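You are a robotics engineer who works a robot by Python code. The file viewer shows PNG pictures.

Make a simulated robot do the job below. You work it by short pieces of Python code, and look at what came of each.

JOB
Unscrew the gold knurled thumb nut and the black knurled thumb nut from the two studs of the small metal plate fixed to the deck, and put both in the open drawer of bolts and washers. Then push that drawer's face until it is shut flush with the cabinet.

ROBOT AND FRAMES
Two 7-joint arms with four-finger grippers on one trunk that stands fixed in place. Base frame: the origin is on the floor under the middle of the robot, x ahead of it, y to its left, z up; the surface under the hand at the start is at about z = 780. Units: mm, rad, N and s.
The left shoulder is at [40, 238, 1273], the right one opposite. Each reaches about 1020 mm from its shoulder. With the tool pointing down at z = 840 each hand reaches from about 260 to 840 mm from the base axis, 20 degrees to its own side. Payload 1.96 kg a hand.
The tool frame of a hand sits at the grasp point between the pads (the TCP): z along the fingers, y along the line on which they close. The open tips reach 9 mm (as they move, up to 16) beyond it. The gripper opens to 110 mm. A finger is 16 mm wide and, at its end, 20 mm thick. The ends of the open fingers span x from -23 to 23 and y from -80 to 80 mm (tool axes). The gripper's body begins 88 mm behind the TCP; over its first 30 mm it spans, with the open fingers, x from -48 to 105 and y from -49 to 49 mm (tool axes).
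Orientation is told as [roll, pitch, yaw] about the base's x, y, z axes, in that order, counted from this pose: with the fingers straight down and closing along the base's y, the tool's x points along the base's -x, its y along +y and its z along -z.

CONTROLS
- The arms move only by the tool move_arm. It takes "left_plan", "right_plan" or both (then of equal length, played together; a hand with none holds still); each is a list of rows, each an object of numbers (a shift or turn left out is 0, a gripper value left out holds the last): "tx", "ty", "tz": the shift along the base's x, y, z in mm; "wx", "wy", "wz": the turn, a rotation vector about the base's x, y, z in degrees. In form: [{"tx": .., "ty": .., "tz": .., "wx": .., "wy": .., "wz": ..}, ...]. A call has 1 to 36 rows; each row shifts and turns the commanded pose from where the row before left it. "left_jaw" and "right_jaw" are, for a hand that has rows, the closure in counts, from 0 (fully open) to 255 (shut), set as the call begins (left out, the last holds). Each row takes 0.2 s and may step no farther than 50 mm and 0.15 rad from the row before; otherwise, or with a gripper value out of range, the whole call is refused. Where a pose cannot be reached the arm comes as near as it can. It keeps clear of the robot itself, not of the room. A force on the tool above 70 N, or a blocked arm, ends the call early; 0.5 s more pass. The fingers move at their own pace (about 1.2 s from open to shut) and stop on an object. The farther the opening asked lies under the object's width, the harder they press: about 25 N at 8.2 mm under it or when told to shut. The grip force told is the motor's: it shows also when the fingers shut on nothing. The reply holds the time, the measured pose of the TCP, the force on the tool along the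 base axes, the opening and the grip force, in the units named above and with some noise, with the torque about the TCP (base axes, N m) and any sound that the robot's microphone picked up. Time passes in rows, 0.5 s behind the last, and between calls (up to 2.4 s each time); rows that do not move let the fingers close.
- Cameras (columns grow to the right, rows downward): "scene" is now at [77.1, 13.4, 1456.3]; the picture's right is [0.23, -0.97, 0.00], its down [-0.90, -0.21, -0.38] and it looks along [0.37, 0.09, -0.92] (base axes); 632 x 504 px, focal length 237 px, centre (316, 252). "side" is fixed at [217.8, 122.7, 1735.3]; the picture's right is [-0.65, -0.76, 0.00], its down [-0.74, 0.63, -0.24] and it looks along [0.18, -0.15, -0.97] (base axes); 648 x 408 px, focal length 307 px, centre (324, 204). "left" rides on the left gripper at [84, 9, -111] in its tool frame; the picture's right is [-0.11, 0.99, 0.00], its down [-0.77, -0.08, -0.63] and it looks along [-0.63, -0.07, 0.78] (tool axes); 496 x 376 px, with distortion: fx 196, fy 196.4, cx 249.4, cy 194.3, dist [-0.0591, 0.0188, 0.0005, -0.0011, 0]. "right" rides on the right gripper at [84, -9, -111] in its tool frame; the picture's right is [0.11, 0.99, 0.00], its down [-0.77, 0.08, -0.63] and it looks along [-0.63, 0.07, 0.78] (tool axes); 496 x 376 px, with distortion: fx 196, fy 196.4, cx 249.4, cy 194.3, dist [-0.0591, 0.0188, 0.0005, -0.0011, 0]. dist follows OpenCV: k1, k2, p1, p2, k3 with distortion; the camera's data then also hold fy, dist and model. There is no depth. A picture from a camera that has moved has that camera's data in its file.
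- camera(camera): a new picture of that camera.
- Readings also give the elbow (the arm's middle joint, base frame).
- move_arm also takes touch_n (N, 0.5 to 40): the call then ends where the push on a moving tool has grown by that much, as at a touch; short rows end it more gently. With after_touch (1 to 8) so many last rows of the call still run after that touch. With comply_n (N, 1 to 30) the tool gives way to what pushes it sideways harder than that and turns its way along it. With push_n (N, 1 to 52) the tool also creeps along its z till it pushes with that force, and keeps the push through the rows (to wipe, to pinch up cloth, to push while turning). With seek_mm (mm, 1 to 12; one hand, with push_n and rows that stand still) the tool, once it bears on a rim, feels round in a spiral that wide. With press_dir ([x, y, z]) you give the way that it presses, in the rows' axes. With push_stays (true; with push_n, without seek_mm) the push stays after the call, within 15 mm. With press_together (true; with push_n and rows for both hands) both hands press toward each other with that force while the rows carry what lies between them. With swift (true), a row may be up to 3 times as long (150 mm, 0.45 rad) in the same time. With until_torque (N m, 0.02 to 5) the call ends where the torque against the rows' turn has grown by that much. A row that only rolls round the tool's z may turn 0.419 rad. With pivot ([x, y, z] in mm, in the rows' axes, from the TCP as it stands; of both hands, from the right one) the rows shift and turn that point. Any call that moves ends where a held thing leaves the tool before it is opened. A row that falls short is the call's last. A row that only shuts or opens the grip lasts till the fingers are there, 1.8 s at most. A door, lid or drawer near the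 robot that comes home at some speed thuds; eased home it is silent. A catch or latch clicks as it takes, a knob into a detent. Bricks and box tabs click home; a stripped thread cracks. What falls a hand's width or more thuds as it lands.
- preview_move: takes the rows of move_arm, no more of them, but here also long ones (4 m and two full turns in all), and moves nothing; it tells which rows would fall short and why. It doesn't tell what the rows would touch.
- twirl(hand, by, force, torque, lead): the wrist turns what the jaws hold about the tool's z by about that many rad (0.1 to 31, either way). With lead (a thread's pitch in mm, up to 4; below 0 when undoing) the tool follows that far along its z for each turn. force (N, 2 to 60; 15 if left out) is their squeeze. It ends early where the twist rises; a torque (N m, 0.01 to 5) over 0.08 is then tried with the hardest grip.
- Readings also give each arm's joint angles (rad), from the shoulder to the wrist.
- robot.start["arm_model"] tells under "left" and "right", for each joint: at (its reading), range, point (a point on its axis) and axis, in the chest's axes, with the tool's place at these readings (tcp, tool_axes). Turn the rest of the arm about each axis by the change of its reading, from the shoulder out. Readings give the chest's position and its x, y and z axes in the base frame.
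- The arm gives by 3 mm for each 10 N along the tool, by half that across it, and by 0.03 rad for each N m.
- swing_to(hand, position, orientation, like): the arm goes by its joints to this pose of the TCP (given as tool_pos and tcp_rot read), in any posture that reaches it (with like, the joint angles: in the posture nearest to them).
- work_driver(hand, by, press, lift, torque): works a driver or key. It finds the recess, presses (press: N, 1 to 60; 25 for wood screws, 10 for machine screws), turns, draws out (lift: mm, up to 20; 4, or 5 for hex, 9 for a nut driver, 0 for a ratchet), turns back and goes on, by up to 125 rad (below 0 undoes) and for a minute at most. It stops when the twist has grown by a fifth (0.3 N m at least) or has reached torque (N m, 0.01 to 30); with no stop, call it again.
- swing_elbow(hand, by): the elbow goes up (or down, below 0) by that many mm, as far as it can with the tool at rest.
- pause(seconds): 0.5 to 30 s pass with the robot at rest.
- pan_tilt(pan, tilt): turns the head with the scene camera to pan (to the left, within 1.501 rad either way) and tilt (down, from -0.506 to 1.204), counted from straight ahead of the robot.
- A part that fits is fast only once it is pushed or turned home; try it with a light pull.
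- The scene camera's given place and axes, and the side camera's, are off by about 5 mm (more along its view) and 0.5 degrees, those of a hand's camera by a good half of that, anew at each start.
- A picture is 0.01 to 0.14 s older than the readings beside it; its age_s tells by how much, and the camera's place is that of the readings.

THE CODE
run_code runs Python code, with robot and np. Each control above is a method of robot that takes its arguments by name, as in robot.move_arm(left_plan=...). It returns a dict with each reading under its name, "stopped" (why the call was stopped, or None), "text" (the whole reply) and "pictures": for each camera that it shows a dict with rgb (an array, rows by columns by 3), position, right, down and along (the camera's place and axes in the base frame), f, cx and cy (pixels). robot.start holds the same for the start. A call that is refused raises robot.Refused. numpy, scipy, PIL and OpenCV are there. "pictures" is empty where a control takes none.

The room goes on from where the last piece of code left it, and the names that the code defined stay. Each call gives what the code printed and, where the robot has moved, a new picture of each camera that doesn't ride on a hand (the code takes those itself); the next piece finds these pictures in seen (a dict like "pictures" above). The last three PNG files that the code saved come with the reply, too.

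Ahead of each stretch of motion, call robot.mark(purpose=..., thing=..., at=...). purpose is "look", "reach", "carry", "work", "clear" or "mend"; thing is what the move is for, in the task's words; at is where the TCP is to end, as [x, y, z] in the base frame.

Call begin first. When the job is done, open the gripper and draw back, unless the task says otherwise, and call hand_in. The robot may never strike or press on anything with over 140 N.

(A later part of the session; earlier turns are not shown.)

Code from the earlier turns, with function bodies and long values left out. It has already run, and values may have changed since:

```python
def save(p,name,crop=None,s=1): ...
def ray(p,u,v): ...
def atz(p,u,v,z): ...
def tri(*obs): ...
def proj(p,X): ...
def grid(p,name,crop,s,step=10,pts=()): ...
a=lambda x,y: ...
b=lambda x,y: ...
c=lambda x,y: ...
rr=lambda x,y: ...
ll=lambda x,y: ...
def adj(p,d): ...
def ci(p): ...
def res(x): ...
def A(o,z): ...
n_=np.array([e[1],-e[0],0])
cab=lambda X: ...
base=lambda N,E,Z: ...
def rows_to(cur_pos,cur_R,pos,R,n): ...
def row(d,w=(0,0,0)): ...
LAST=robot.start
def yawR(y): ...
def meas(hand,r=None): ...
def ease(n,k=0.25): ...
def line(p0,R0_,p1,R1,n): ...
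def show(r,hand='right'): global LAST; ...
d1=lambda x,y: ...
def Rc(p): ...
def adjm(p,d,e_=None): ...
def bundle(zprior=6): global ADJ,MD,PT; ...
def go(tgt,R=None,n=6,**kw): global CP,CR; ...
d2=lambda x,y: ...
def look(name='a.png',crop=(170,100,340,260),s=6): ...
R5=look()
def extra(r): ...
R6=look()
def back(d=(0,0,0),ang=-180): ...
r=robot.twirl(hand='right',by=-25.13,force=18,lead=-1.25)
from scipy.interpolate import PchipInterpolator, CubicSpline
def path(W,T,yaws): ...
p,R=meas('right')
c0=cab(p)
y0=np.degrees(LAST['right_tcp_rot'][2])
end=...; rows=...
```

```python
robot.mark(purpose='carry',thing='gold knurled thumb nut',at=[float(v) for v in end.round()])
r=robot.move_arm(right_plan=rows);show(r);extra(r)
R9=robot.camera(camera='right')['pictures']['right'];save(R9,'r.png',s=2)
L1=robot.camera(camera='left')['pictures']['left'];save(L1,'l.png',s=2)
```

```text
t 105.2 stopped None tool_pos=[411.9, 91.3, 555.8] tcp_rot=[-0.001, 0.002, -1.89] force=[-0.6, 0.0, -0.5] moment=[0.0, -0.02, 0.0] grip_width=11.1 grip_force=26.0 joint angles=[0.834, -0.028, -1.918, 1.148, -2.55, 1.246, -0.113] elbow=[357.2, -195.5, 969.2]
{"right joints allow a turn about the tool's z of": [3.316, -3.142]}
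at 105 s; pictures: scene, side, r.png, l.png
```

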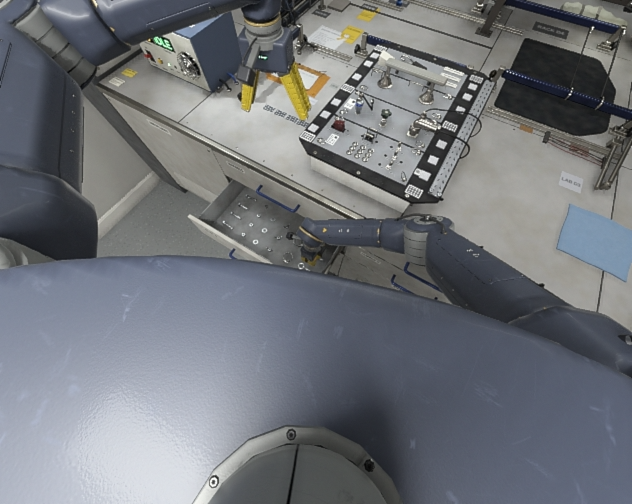

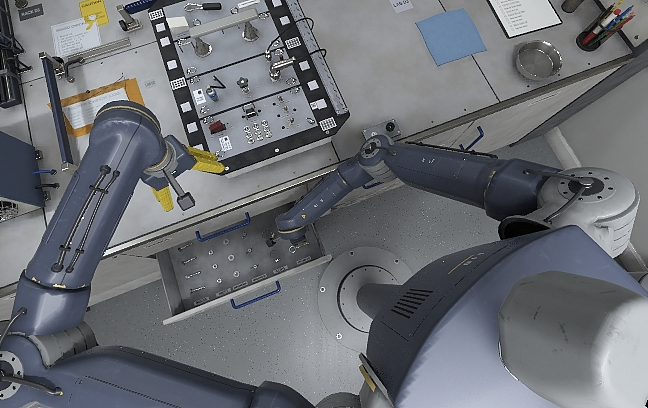

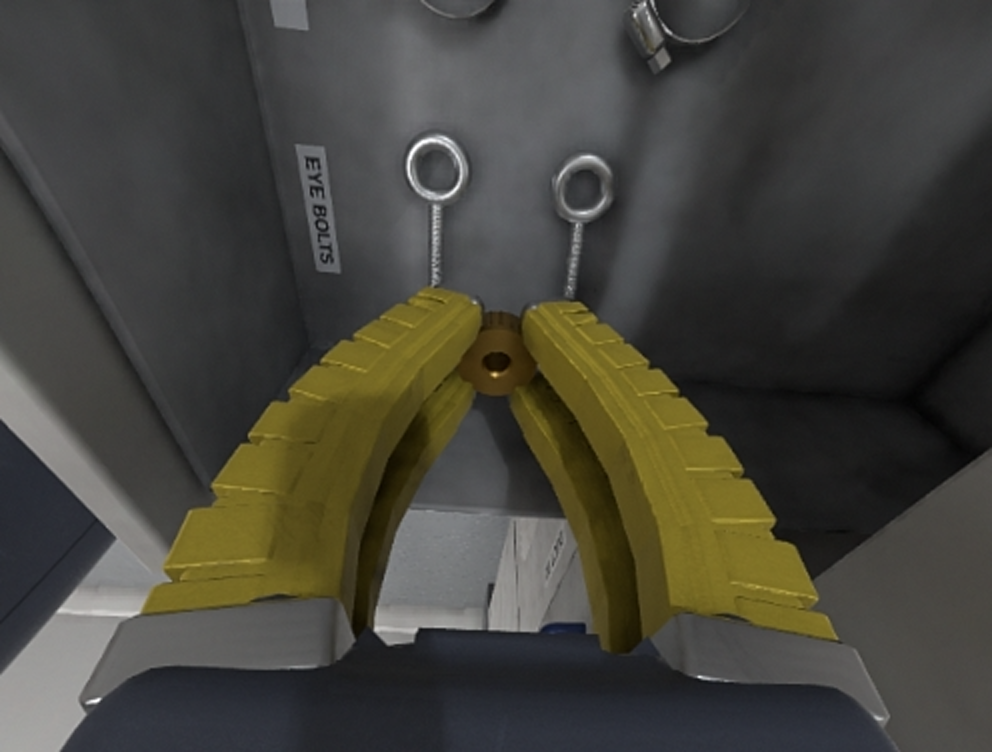

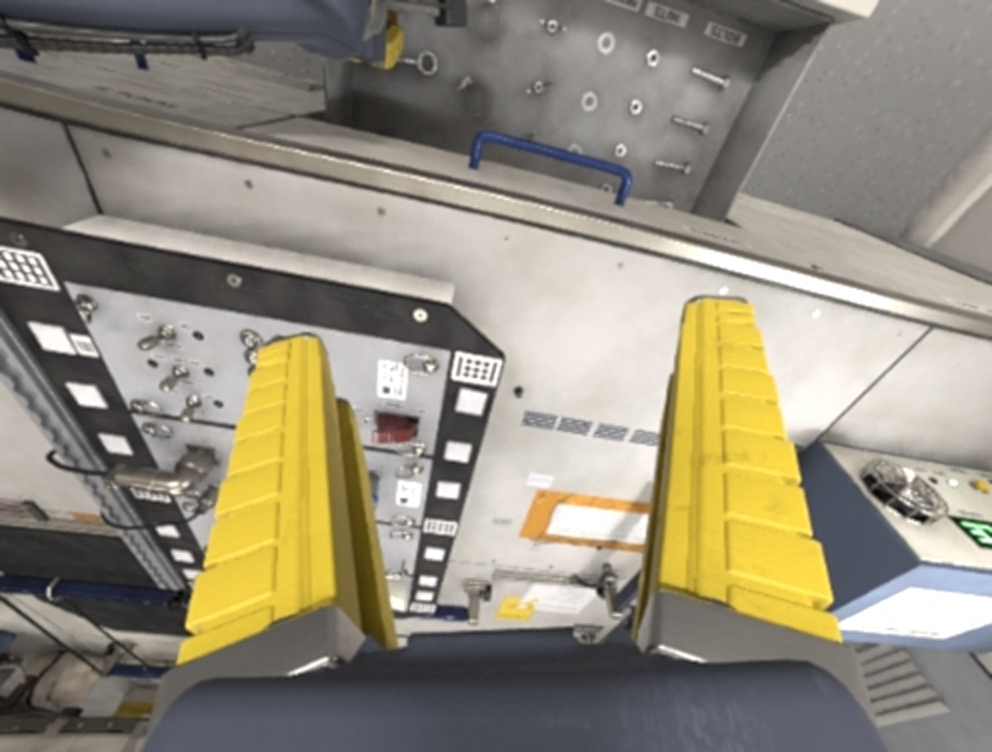

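```python
R9a=adjm(R9,MD[2]);e9=lambda x,y:(R9a,x/2-.5,y/2-.5)
for nm,q,o in(('eye1',(583,188),ll(428,63)),):
    print(nm,cab(tri(e9(*q),(ADJ[3],)+o[1:],(ADJ[2],)+rr(694,145)[1:])[0]))
print('eye2',cab(tri(e9(437,169),(ADJ[2],)+rr(725,97)[1:])[0]))
for nm,q in dict(eye1=(583,188),eye2=(437,169),eyeedge=(469,171),eyeedge1=(552,185),floorcorner=(310,345),floorside=(700,383),backcorner=(912,400),front=(262,130),clampA=(455,18),clampB=(658,70)).items(): print(nm,cab(atz(*e9(*q),468)))
for z in(560,570,580,590): print(z,cab(atz(*e9(480,514),z)),cab(atz(*e9(100,310),z)),cab(atz(*e9(40,400),z)))
for N,E in[(362,222),(360,270),(355,290)]:
  p,R=meas('right')
  for lean in(0,6,12):
    print(N,E,lean,robot.preview_move(right_plan=[row(base(N,E,482)-p,n_*lean)])['text'])
```

```text
eye1 [397.1 260.6 472.1]
eye2 [329.5 260.9 471.4]
eye1 [397.2 259.9 468. ]
eye2 [329.7 260.3 468. ]
eyeedge [344.1 261.  468. ]
eyeedge1 [382.6 259.4 468. ]
floorcorner [255.  158.3 468. ]
floorside [501.6 155.3 468. ]
backcorner [661.8 157.3 468. ]
front [254.1 268.5 468. ]
clampA [335.5 312.8 468. ]
clampB [417.1 306.8 468. ]
560 [362.1 134.3 560. ] [237.7 228.4 560. ] [195.8 187.6 560. ]
570 [361.2 149.5 570. ] [248.5 234.7 570. ] [210.6 197.7 570. ]
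580 [360.4 164.7 580. ] [259.4 241.  580. ] [225.4 207.9 580. ]
590 [359.5 179.9 590. ] [270.3 247.3 590. ] [240.3 218.  590. ]
362 222 0 every row is in reach
362 222 6 every row is in reach
362 222 12 every row is in reach
360 270 0 right hand would fall short: row 1 (row 1: the arm would meet the robot's body; short by 13.0 mm and 0.0 rad; no clear posture reaches the last pose from here)
360 270 6 every row is in reach
360 270 12 every row is in reach
355 290 0 right hand would fall short: row 1 (row 1: the arm would meet the robot's body; short by 27.0 mm and 0.0 rad; no clear posture reaches the last pose from here)
355 290 6 right hand would fall short: row 1 (row 1: the arm would meet the robot's body; short by 13.0 mm and 0.017 rad; no clear posture reaches the last pose from here)
355 290 12 every row is in reach
at 105 s; pictures: scene, side
```

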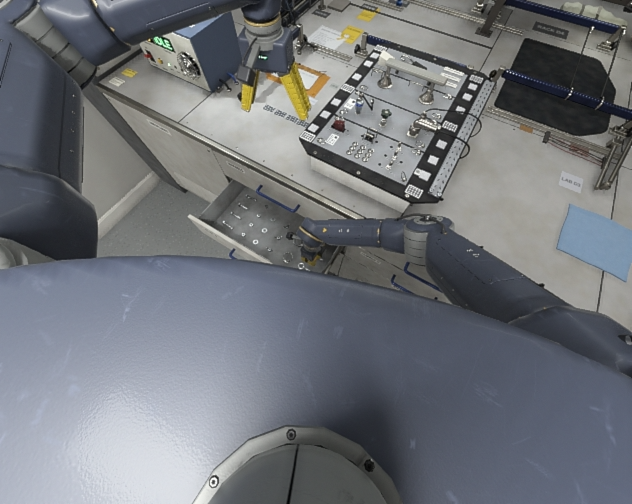

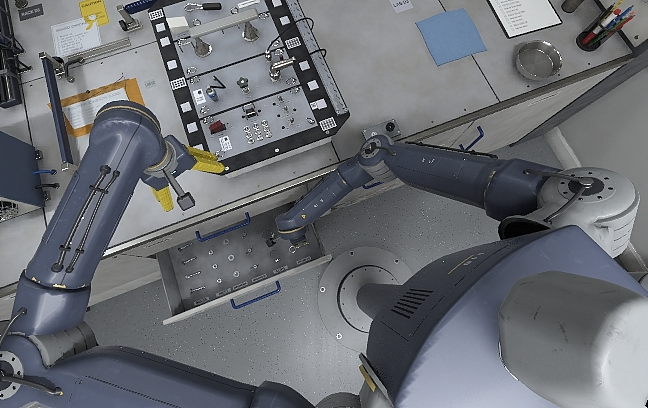

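```python
p,R=meas('right');c0=cab(p)
rows,end=path([c0,[363,243,520],[363,248,498]],[0,3,5],[0,0,0])
t=robot.preview_move(right_plan=rows+[row((0,0,-18))])['text'];print(t)
if 'every row' in t:
    robot.mark(purpose='carry',thing='gold knurled thumb nut',at=[float(v) for v in base(363,248,485).round()])
    r=robot.move_arm(right_plan=rows);show(r)
    r=robot.move_arm(right_plan=[row((0,0,-2.5))]*9,touch_n=2.5);show(r);extra(r)
    q=look(crop=(120,60,380,300),s=4)
```

```text
max step 16.6 0.0
every row is in reach
t 106.7 stopped None tool_pos=[423.1, 120.5, 496.7] tcp_rot=[0.007, -0.005, -1.9] force=[0.4, 0.6, -0.3] moment=[0.01, 0.01, 0.01] grip_width=11.1 grip_force=26.1 joint angles=[0.717, -0.195, -1.881, 0.723, -2.459, 1.101, -0.283] elbow=[312.4, -120.1, 943.1]
t 108.9 stopped stopped in row 9 (right hand): the force on the tool changed by as much as was asked; the commanded pose now lies on the row's line, as far along as the tool got tool_pos=[422.7, 121.5, 481.9] tcp_rot=[0.005, -0.007, -1.9] force=[0.9, -0.7, -0.1] moment=[0.0, 0.03, 0.06] grip_width=11.6 grip_force=25.8 joint angles=[0.681, -0.237, -1.866, 0.6, -2.429, 1.051, -0.34] elbow=[297.0, -105.1, 938.8]
{"right joints allow a turn about the tool's z of": [1.047, -2.793], 'stopped in row 9 (right hand)': "the force on the tool changed by as much as was asked; the commanded pose now lies on the row's line, as far along as the tool got"}
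at 109 s; pictures: scene, side, a.png
```

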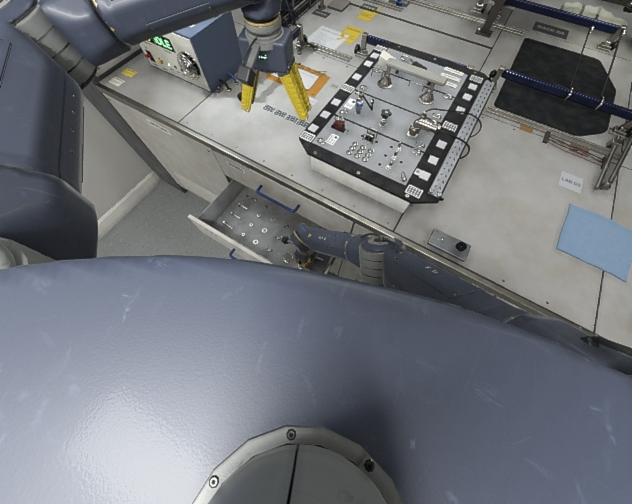

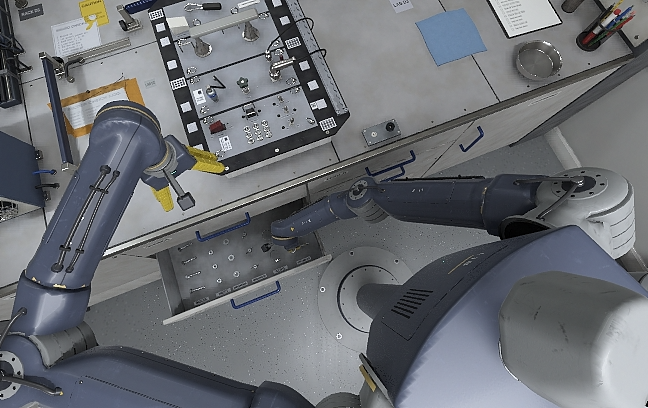

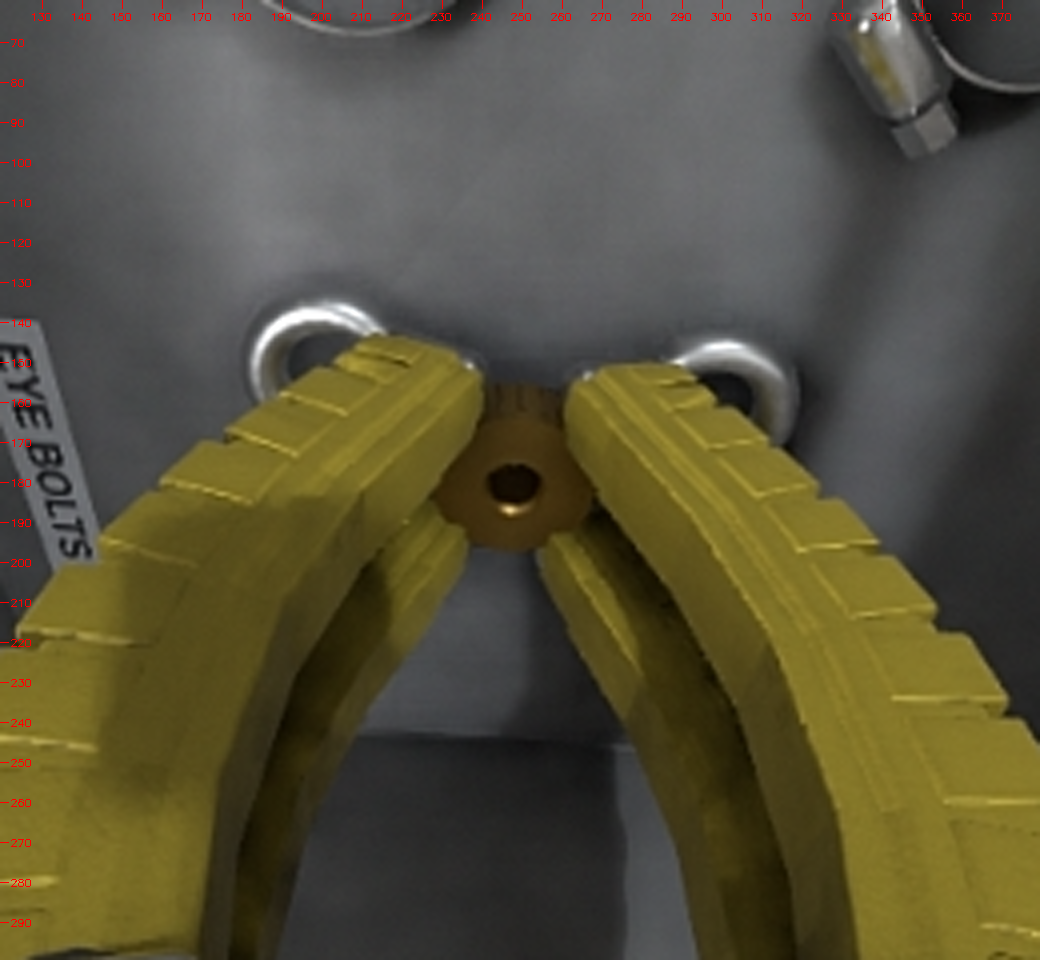

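```python
p,R=meas('right');c0=cab(p)
rows,end=path([c0,c0+[0,0,22],[362,236,560]],[0,2,5],[0,0,0])
robot.mark(purpose='clear',thing='gold knurled thumb nut',at=[float(v) for v in end.round()])
r=robot.move_arm(right_plan=[row((0,0,0))],right_jaw=178);show(r)
r=robot.move_arm(right_plan=rows);show(r);extra(r)
q=look(crop=(120,20,380,260),s=4)
```

```text
max step 22.9 0.0
t 109.6 stopped None tool_pos=[423.3, 120.8, 482.4] tcp_rot=[0.005, -0.003, -1.898] force=[-0.2, 0.1, 1.5] moment=[0.01, 0.03, 0.02] grip_width=34.8 grip_force=2.6 joint angles=[0.682, -0.236, -1.866, 0.606, -2.431, 1.051, -0.339] elbow=[297.0, -105.1, 938.8]
t 111.1 stopped None tool_pos=[417.2, 108.3, 558.3] tcp_rot=[0.007, -0.004, -1.9] force=[-0.7, -0.6, 0.1] moment=[0.01, 0.0, -0.02] grip_width=35.2 grip_force=3.3 joint angles=[0.843, -0.072, -1.925, 1.101, -2.529, 1.25, -0.113] elbow=[362.1, -174.8, 969.6]
{"right joints allow a turn about the tool's z of": [3.316, -3.142]}
at 111 s; pictures: scene, side, a.png
```

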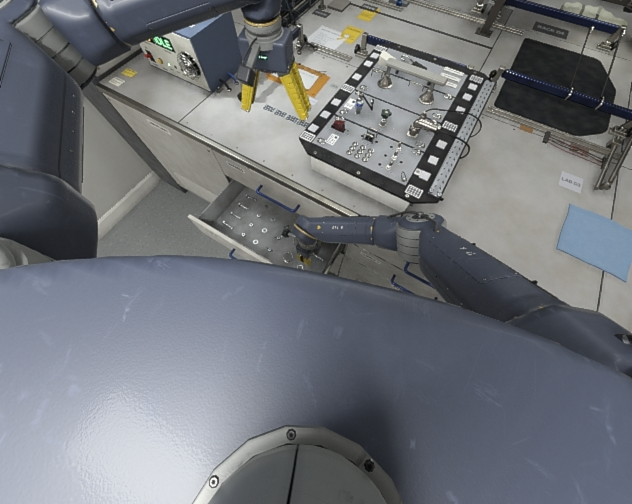

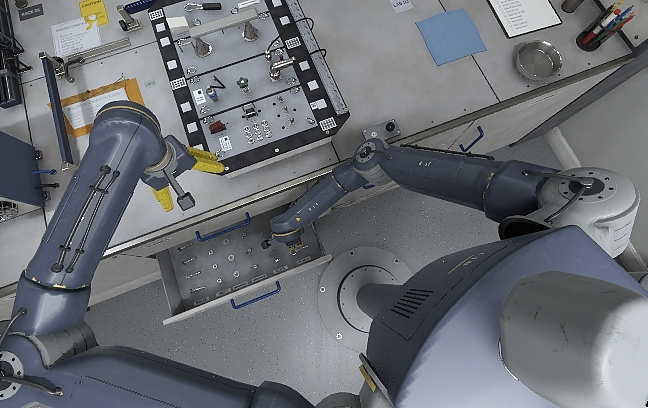

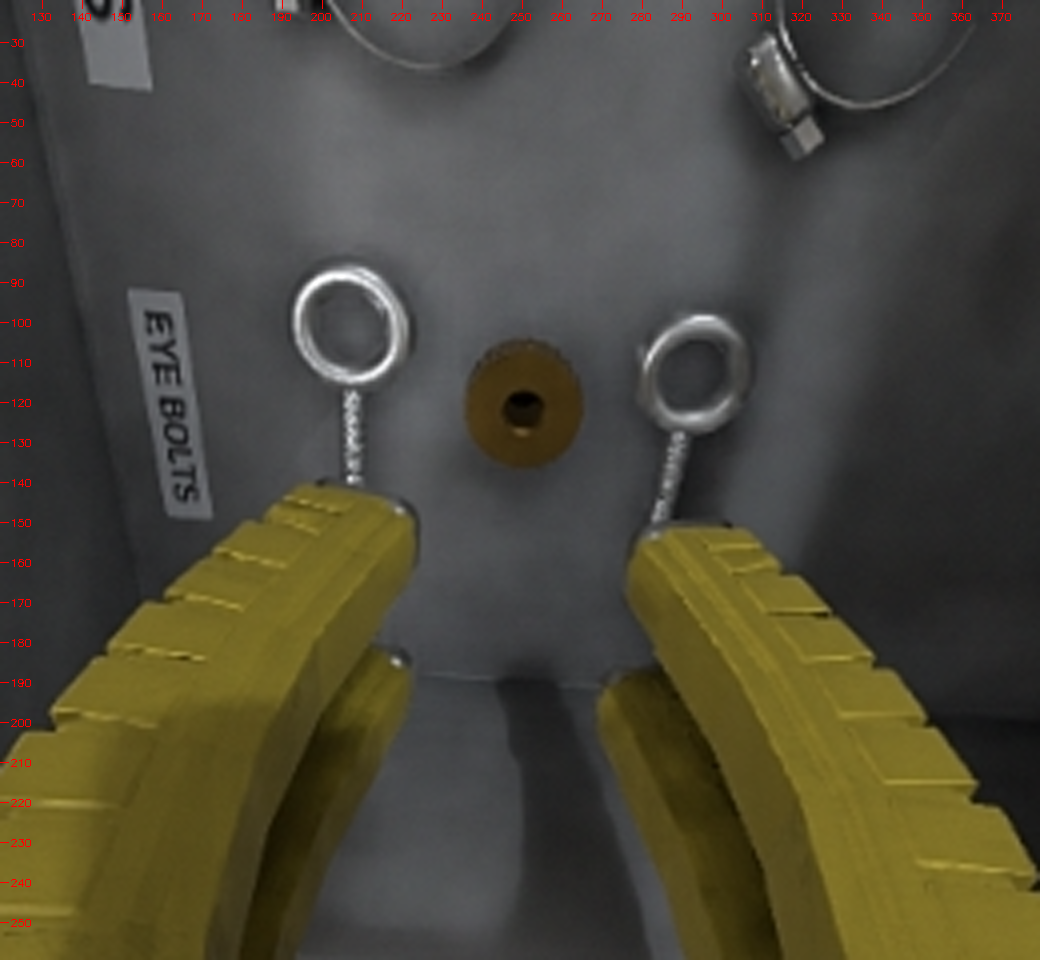

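```python
print(cab(atz(adjm(q,MD[2]),120+523/4-.5,20+412/4-.5,481)))
p,R=meas('right');c0=cab(p);y0=np.degrees(LAST['right_tcp_rot'][2]);bk=cab([453.6,-360.3,842])
rows,end=path([c0,[361,228,585],[360,200,665],[365,80,800],[450,-125,872],[bk[0]-4,bk[1]+2,856],bk],[0,1,4,10,17,22,24],[y0,y0,y0,y0-4,-133,-147,-148])
t=robot.preview_move(right_plan=rows)['text'];print(t)
if 'every row' in t:
    robot.mark(purpose='reach',thing='black knurled thumb nut',at=[454,-360,813])
    r=robot.move_arm(right_plan=rows,right_jaw=165);show(r);extra(r)
    B1=look()
```

```text
[361.7 249.8 481. ]
max step 38.0 3.47
every row is in reach
t 116.6 stopped None tool_pos=[456.4, -361.7, 841.2] tcp_rot=[0.002, -0.007, -2.585] force=[0.4, -1.0, -0.3] moment=[0.0, 0.02, 0.03] grip_width=40.1 grip_force=3.5 joint angles=[1.3, 1.082, -1.812, 2.025, -2.325, 1.44, 0.051] elbow=[264.1, -612.1, 1201.8]
{"right joints allow a turn about the tool's z of": [3.491, -3.316]}
at 117 s; pictures: scene, side, a.png
```

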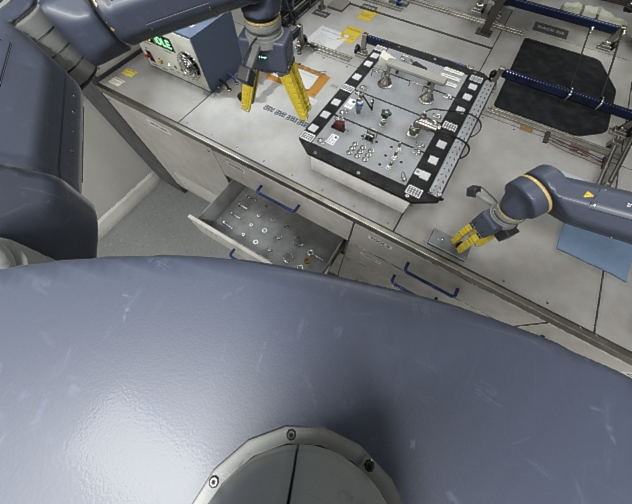

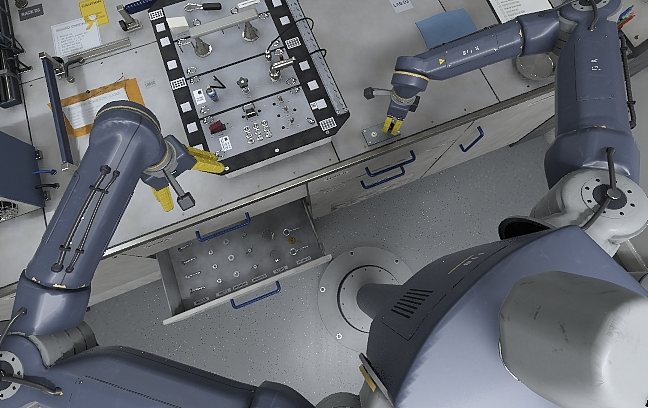

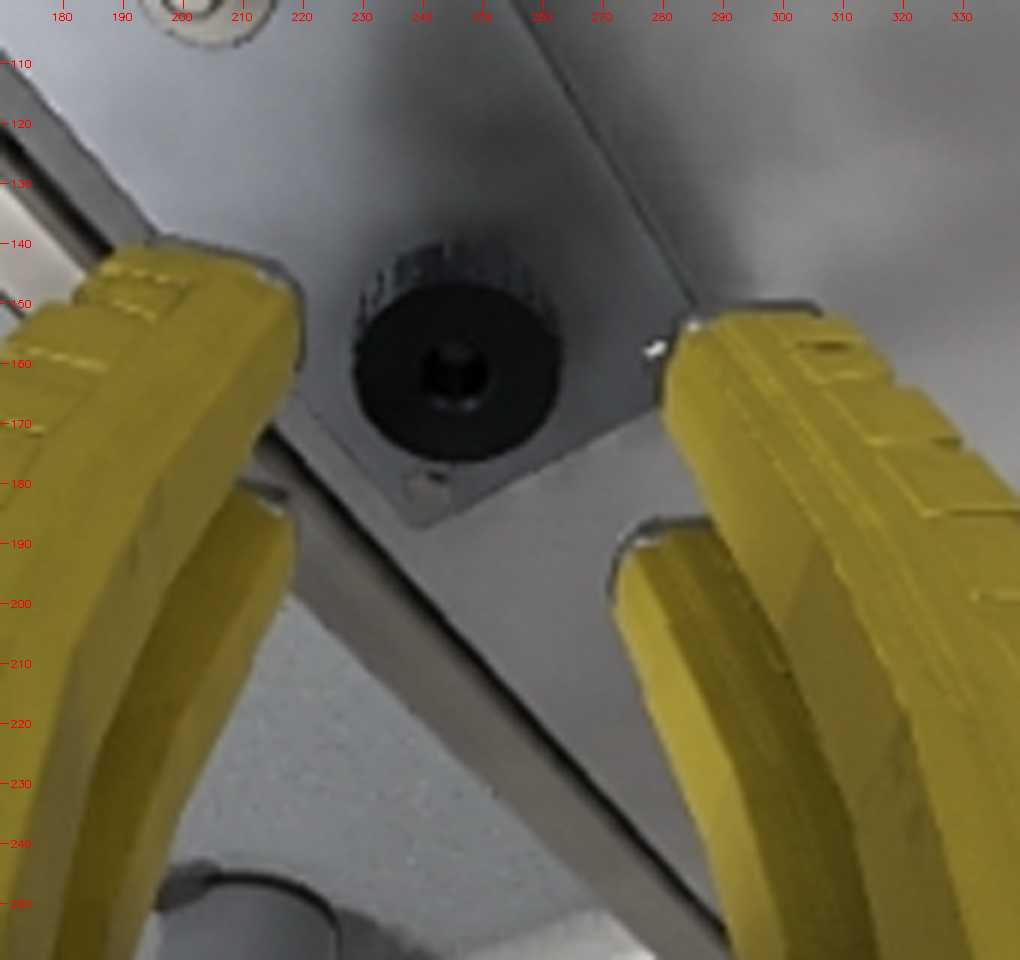

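```python
bp=atz(adjm(B1,MD[2]),170+457/6-.5,100+375/6-.5,814.3);print(bp, atz(adjm(R5,MD[2]),170+471/6-.5,100+493/6-.5,814.6))
print(tri((adjm(B1,MD[2]),170+457/6-.5,100+375/6-.5),(adjm(R6,MD[2]),170+138/6-.5,100+62/6-.5)))
p,R=meas('right');tgt=np.array([(bp[0]+453.8)/2,(bp[1]-360.3)/2,813.3]);print(tgt)
r=robot.move_arm(right_plan=line(p,R,tgt,R,5),touch_n=4);show(r)
B2=look('b.png')
if r['stopped'] is None:
    robot.mark(purpose='work',thing='black knurled thumb nut',at=[454,-360,825])
    r=robot.move_arm(right_plan=[row((0,0,0))],right_jaw=235);show(r)
    B3=look()
```

```text
[ 454.42708367 -359.3883858   814.3       ] [ 470.74066531 -305.49736257  814.6       ]
(array([ 454.5, -359.8,  814.2]), [0.4, 0.4])
[ 454.11354184 -359.8441929   813.3       ]
t 118.1 stopped None tool_pos=[452.8, -358.9, 816.8] tcp_rot=[0.002, -0.007, -2.585] force=[-0.2, 0.2, 0.3] moment=[-0.02, -0.02, 0.01] grip_width=40.1 grip_force=3.2 joint angles=[1.25, 1.063, -1.813, 1.998, -2.351, 1.398, 0.079] elbow=[267.4, -609.7, 1191.4]
t 119.7 stopped None tool_pos=[453.2, -360.6, 816.3] tcp_rot=[0.008, -0.007, -2.581] force=[4.4, -4.2, -0.7] moment=[0.0, -0.02, -0.08] grip_width=13.4 grip_force=14.1 joint angles=[1.251, 1.065, -1.815, 1.998, -2.356, 1.398, 0.077] elbow=[267.4, -609.7, 1191.4]
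at 120 s; pictures: scene, side, b.png, a.png
```

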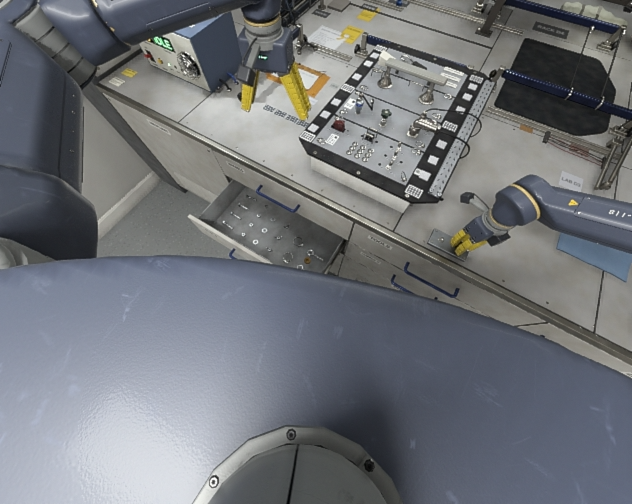

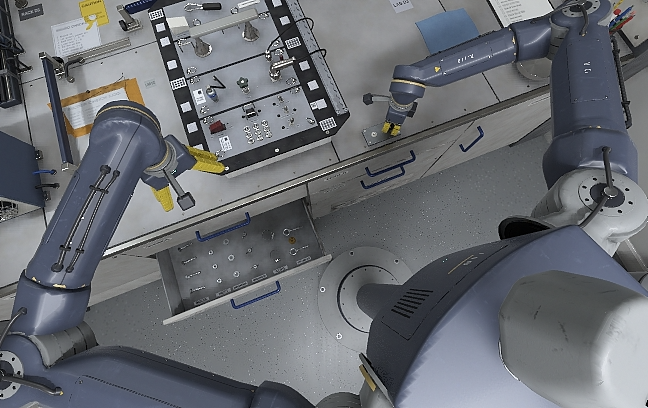

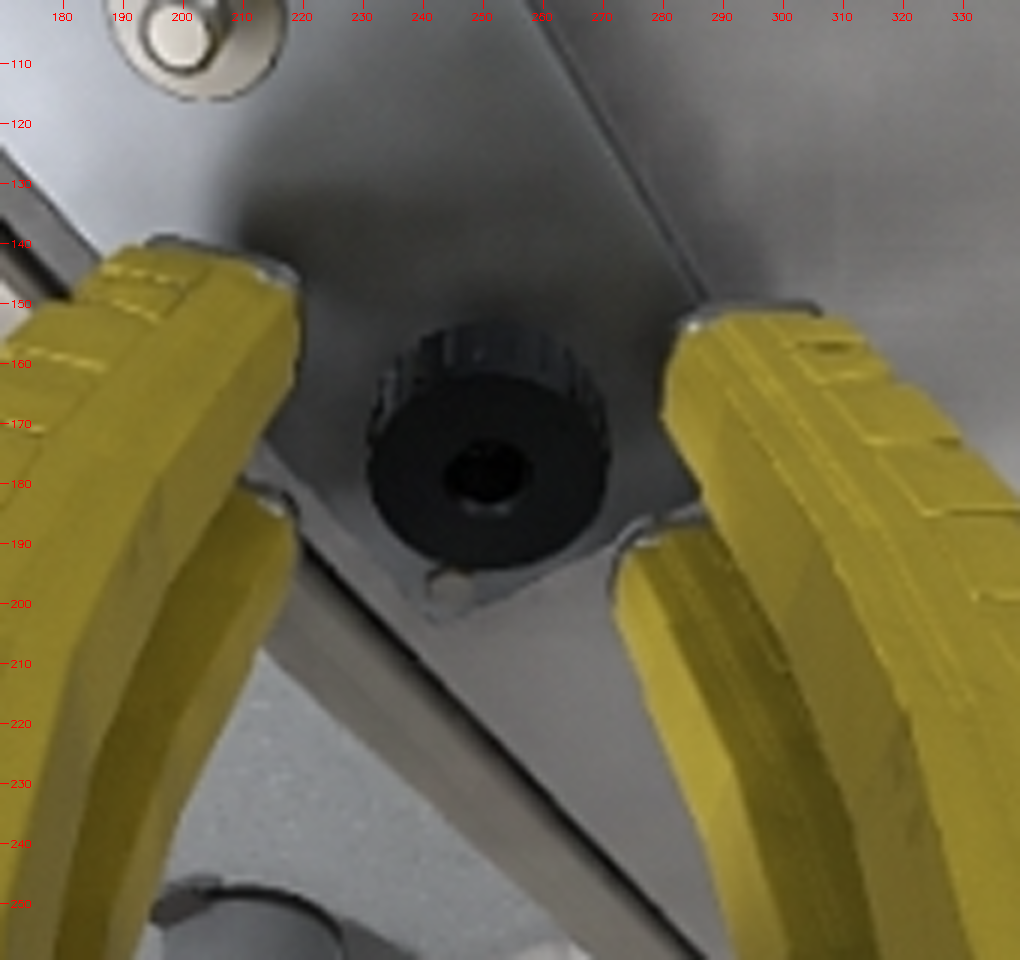

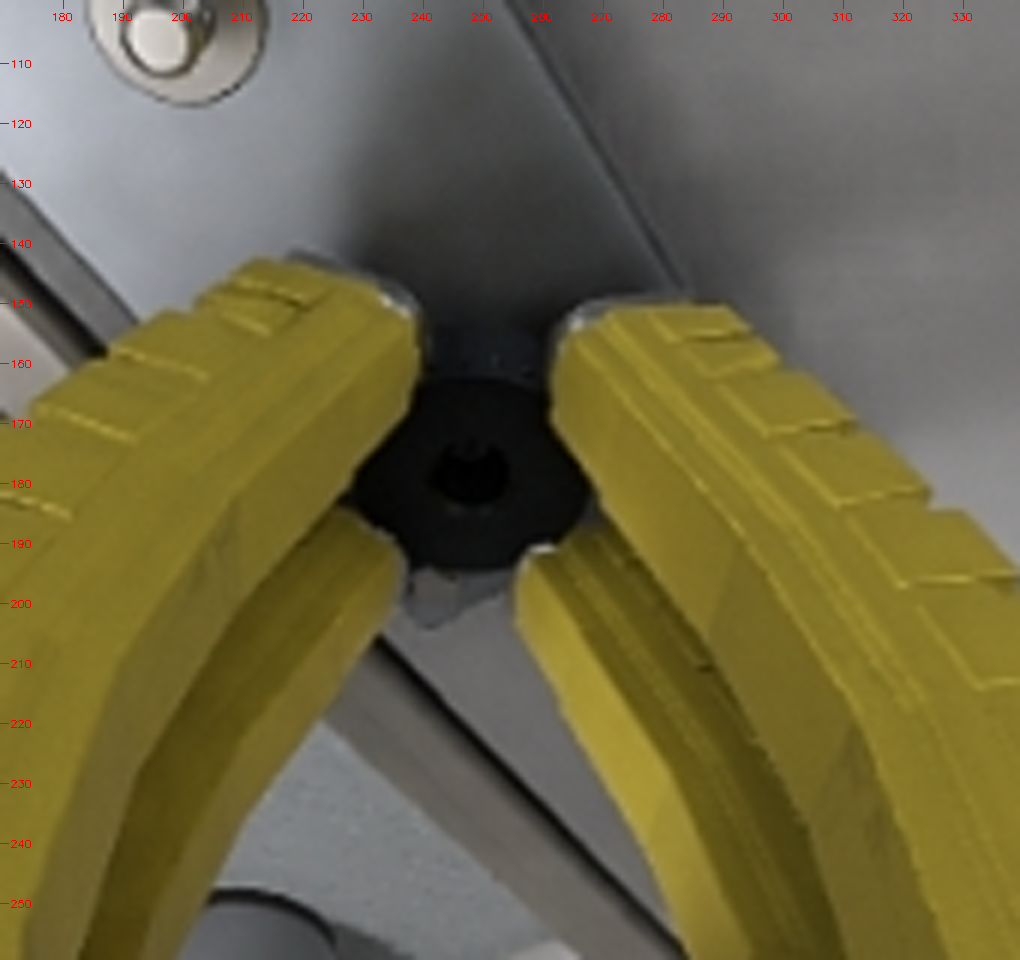

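```python
robot.mark(purpose='reach',thing='black knurled thumb nut',at=[454,-360.5,812.5])
r=robot.move_arm(right_plan=[row((0.4,-0.5,0)),row((0.4,-0.6,-1)),row((0.3,-0.5,-2)),row((0,0,-1))],right_jaw=200);show(r)
r=robot.move_arm(right_plan=[row((0,0,0))],right_jaw=235);show(r)
B3=look()
```

```text
t 121.4 stopped None tool_pos=[454.0, -359.5, 811.5] tcp_rot=[0.008, -0.007, -2.583] force=[0.3, 0.6, -1.0] moment=[0.0, -0.02, -0.01] grip_width=25.1 grip_force=4.1 joint angles=[1.241, 1.059, -1.813, 1.991, -2.36, 1.391, 0.082] elbow=[268.5, -606.9, 1187.1]
t 122.5 stopped None tool_pos=[452.6, -361.5, 811.0] tcp_rot=[0.009, -0.008, -2.587] force=[0.6, -0.6, 0.0] moment=[-0.01, -0.01, -0.06] grip_width=13.1 grip_force=14.0 joint angles=[1.241, 1.059, -1.813, 1.99, -2.36, 1.391, 0.084] elbow=[268.5, -606.9, 1187.1]
at 123 s; pictures: scene, side, a.png
```

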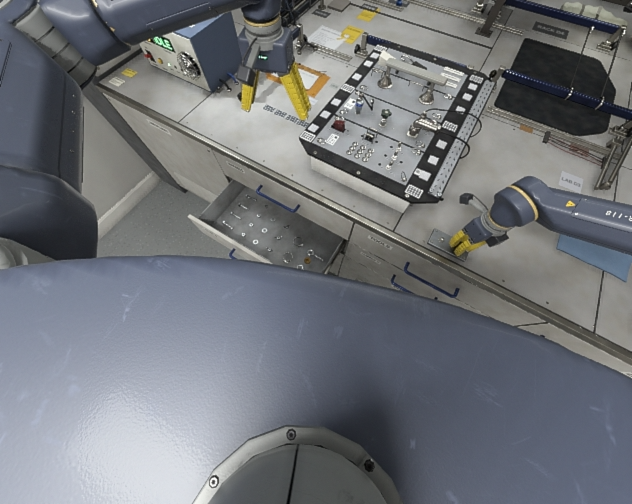

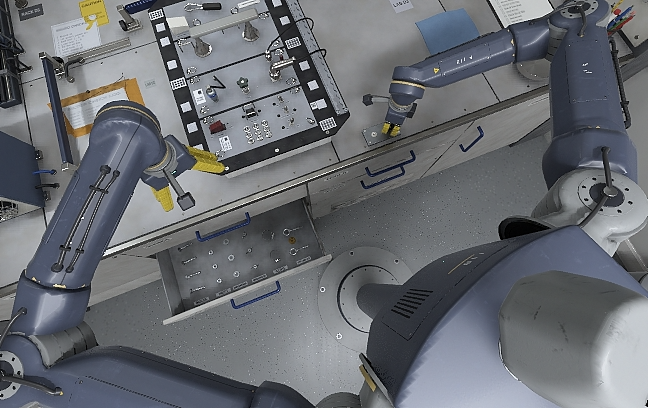

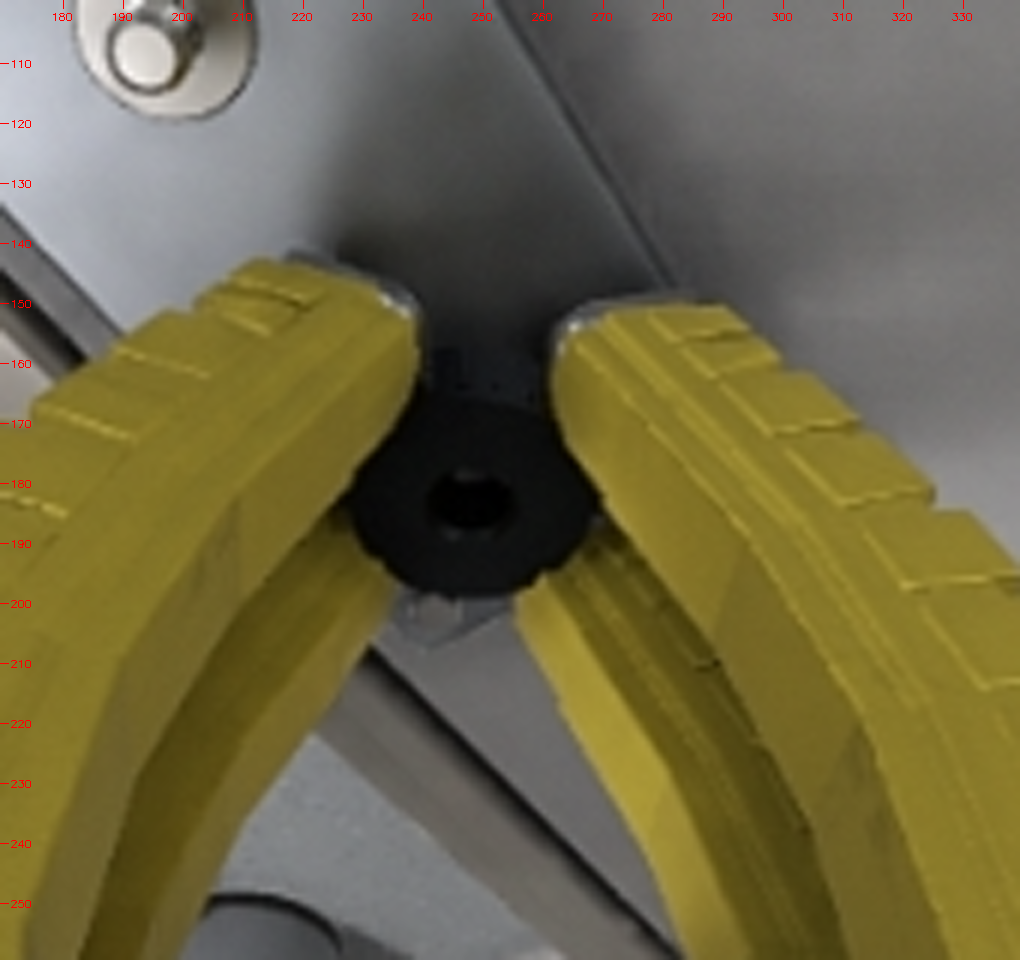

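```python
robot.mark(purpose='work',thing='black knurled thumb nut',at=[453,-361,824])
r=robot.twirl(hand='right',by=-18.85,force=18,lead=-1.25);show(r);extra(r)
B4=look()
```

```text
t 169.5 stopped None tool_pos=[454.5, -359.7, 816.2] tcp_rot=[0.005, -0.015, -2.569] force=[0.6, -0.2, -0.3] moment=[-0.01, -0.01, 0.02] grip_width=20.4 grip_force=4.8 joint angles=[0.913, 1.063, -1.361, 1.991, -2.508, 1.653, -0.129] elbow=[235.7, -607.8, 1131.8]
{'right_mean force': [0.09, -0.11, -1.0], 'fingers rolled': -18.85, 'strokes': 8}
at 170 s; pictures: scene, side, a.png
```

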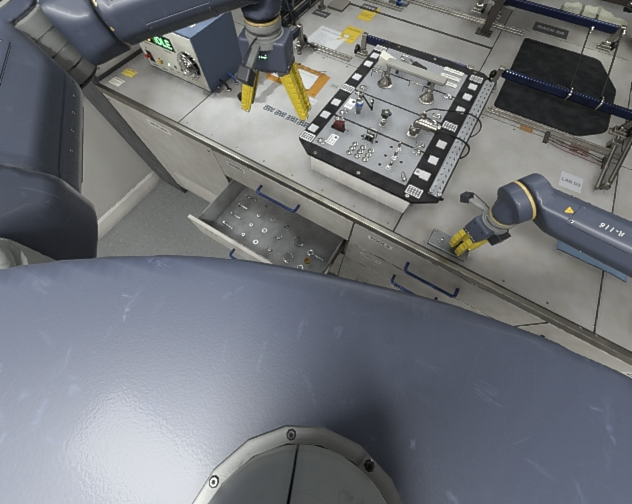

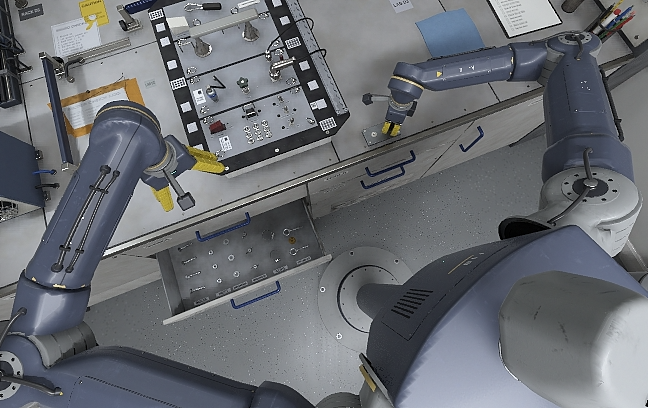

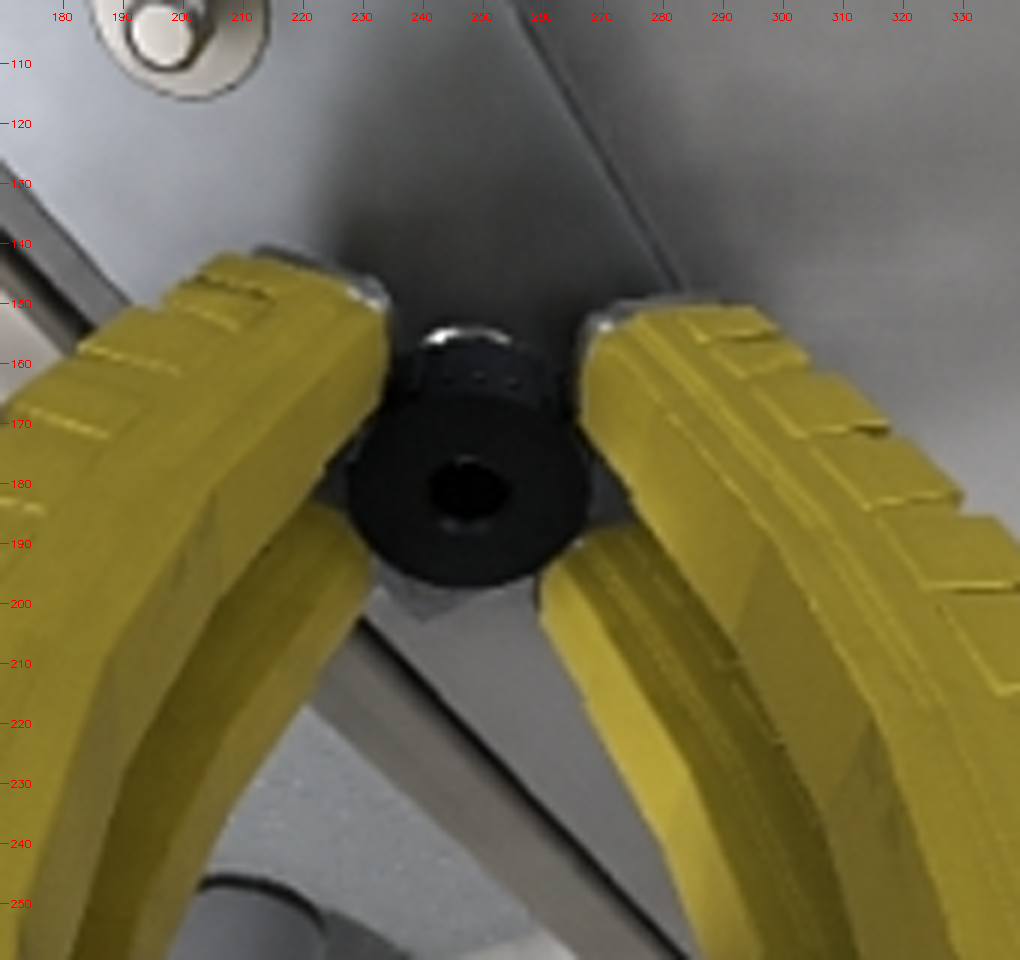

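```python
r=robot.twirl(hand='right',by=-31,force=18,lead=-1.25);show(r);extra(r)
B5=look()
```

```text
t 216.7 stopped it has come off its thread and is still held tool_pos=[453.7, -360.7, 827.5] tcp_rot=[-0.009, -0.001, 0.238] force=[-0.3, 1.1, 0.3] moment=[0.01, 0.0, 0.0] grip_width=11.1 grip_force=26.0 joint angles=[1.269, 1.075, -1.813, 2.018, -2.356, 1.412, -2.747] elbow=[266.9, -612.6, 1193.1]
{'fingers rolled': -21.642, 'strokes': 8}
at 217 s; pictures: scene, side, a.png
```

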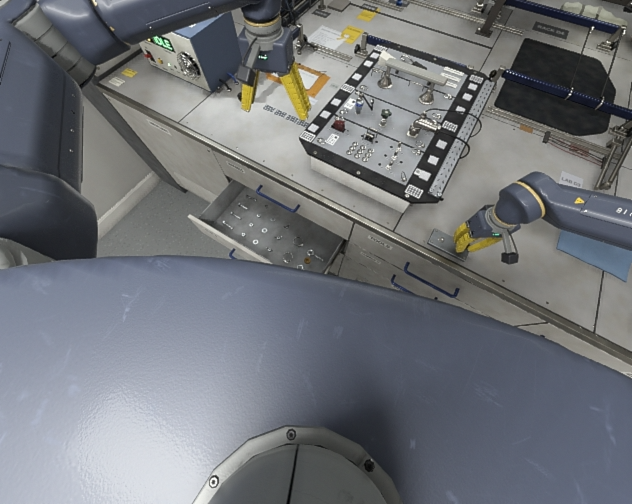

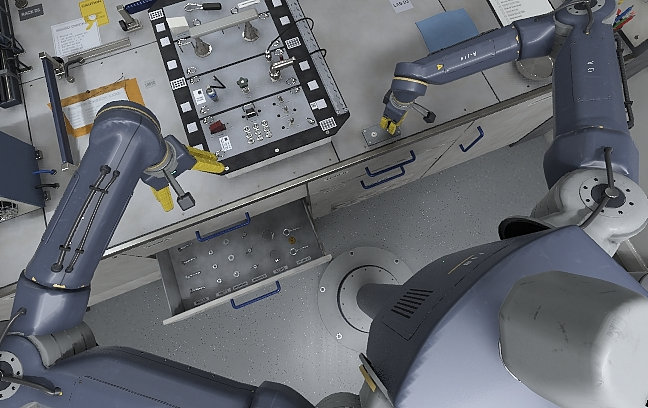

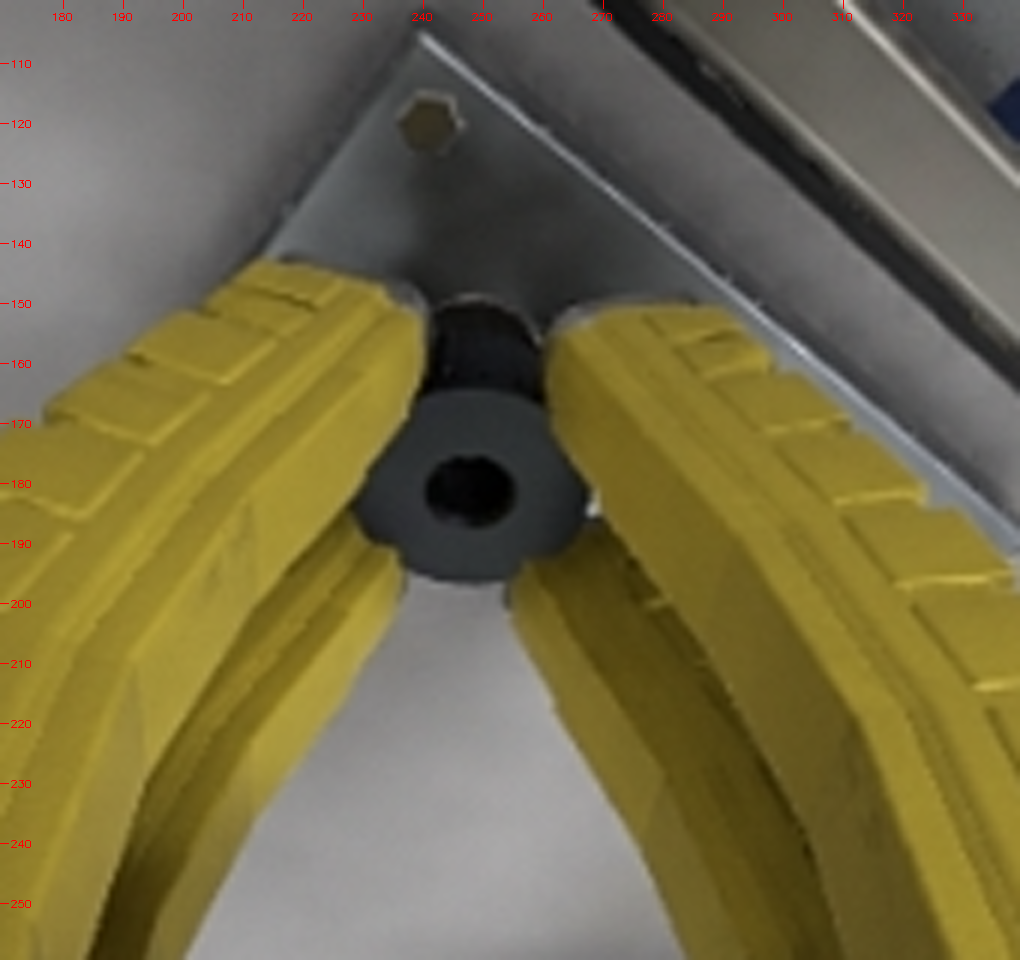

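```python
p,R=meas('right');c0=cab(p);y0=np.degrees(LAST['right_tcp_rot'][2]);print(c0,y0)
rows,end=path([c0,c0+[0,0,5],c0+[0,0,26],[450,-105,866],[365,85,790],[360,200,650],[361,211,550],[361,211,505]],[0,1,3,9,16,22,26,30],[y0,y0,y0,-15,-60,-100,-108.6,-108.6])
t=robot.preview_move(right_plan=rows+[row((0,0,-25))])['text'];print(t)
if 'every row' in t:
    robot.mark(purpose='carry',thing='black knurled thumb nut',at=[float(v) for v in base(361,211,482).round()])
    r=robot.move_arm(right_plan=rows);show(r);extra(r);print(cab(meas('right')[0]))
    B6=look(crop=(120,60,380,330),s=4)
    L1=robot.camera(camera='left')['pictures']['left'];grid(L1,'l.png',(120,0,280,90),6)
```

```text
[ 544.9 -197.5  827.5] 13.636395524113592
max step 35.7 7.76
every row is in reach
t 223.1 stopped None tool_pos=[409.8, 86.3, 505.7] tcp_rot=[-0.007, -0.001, -1.889] force=[0.1, 0.0, 0.2] moment=[0.0, 0.04, -0.02] grip_width=11.1 grip_force=25.9 joint angles=[0.733, -0.068, -1.866, 0.946, -2.545, 1.155, -0.218] elbow=[327.5, -178.3, 939.7]
{"right joints allow a turn about the tool's z of": [3.316, -3.142]}
[361.  212.3 505.7]
at 223 s; pictures: scene, side, a.png, l.png
```

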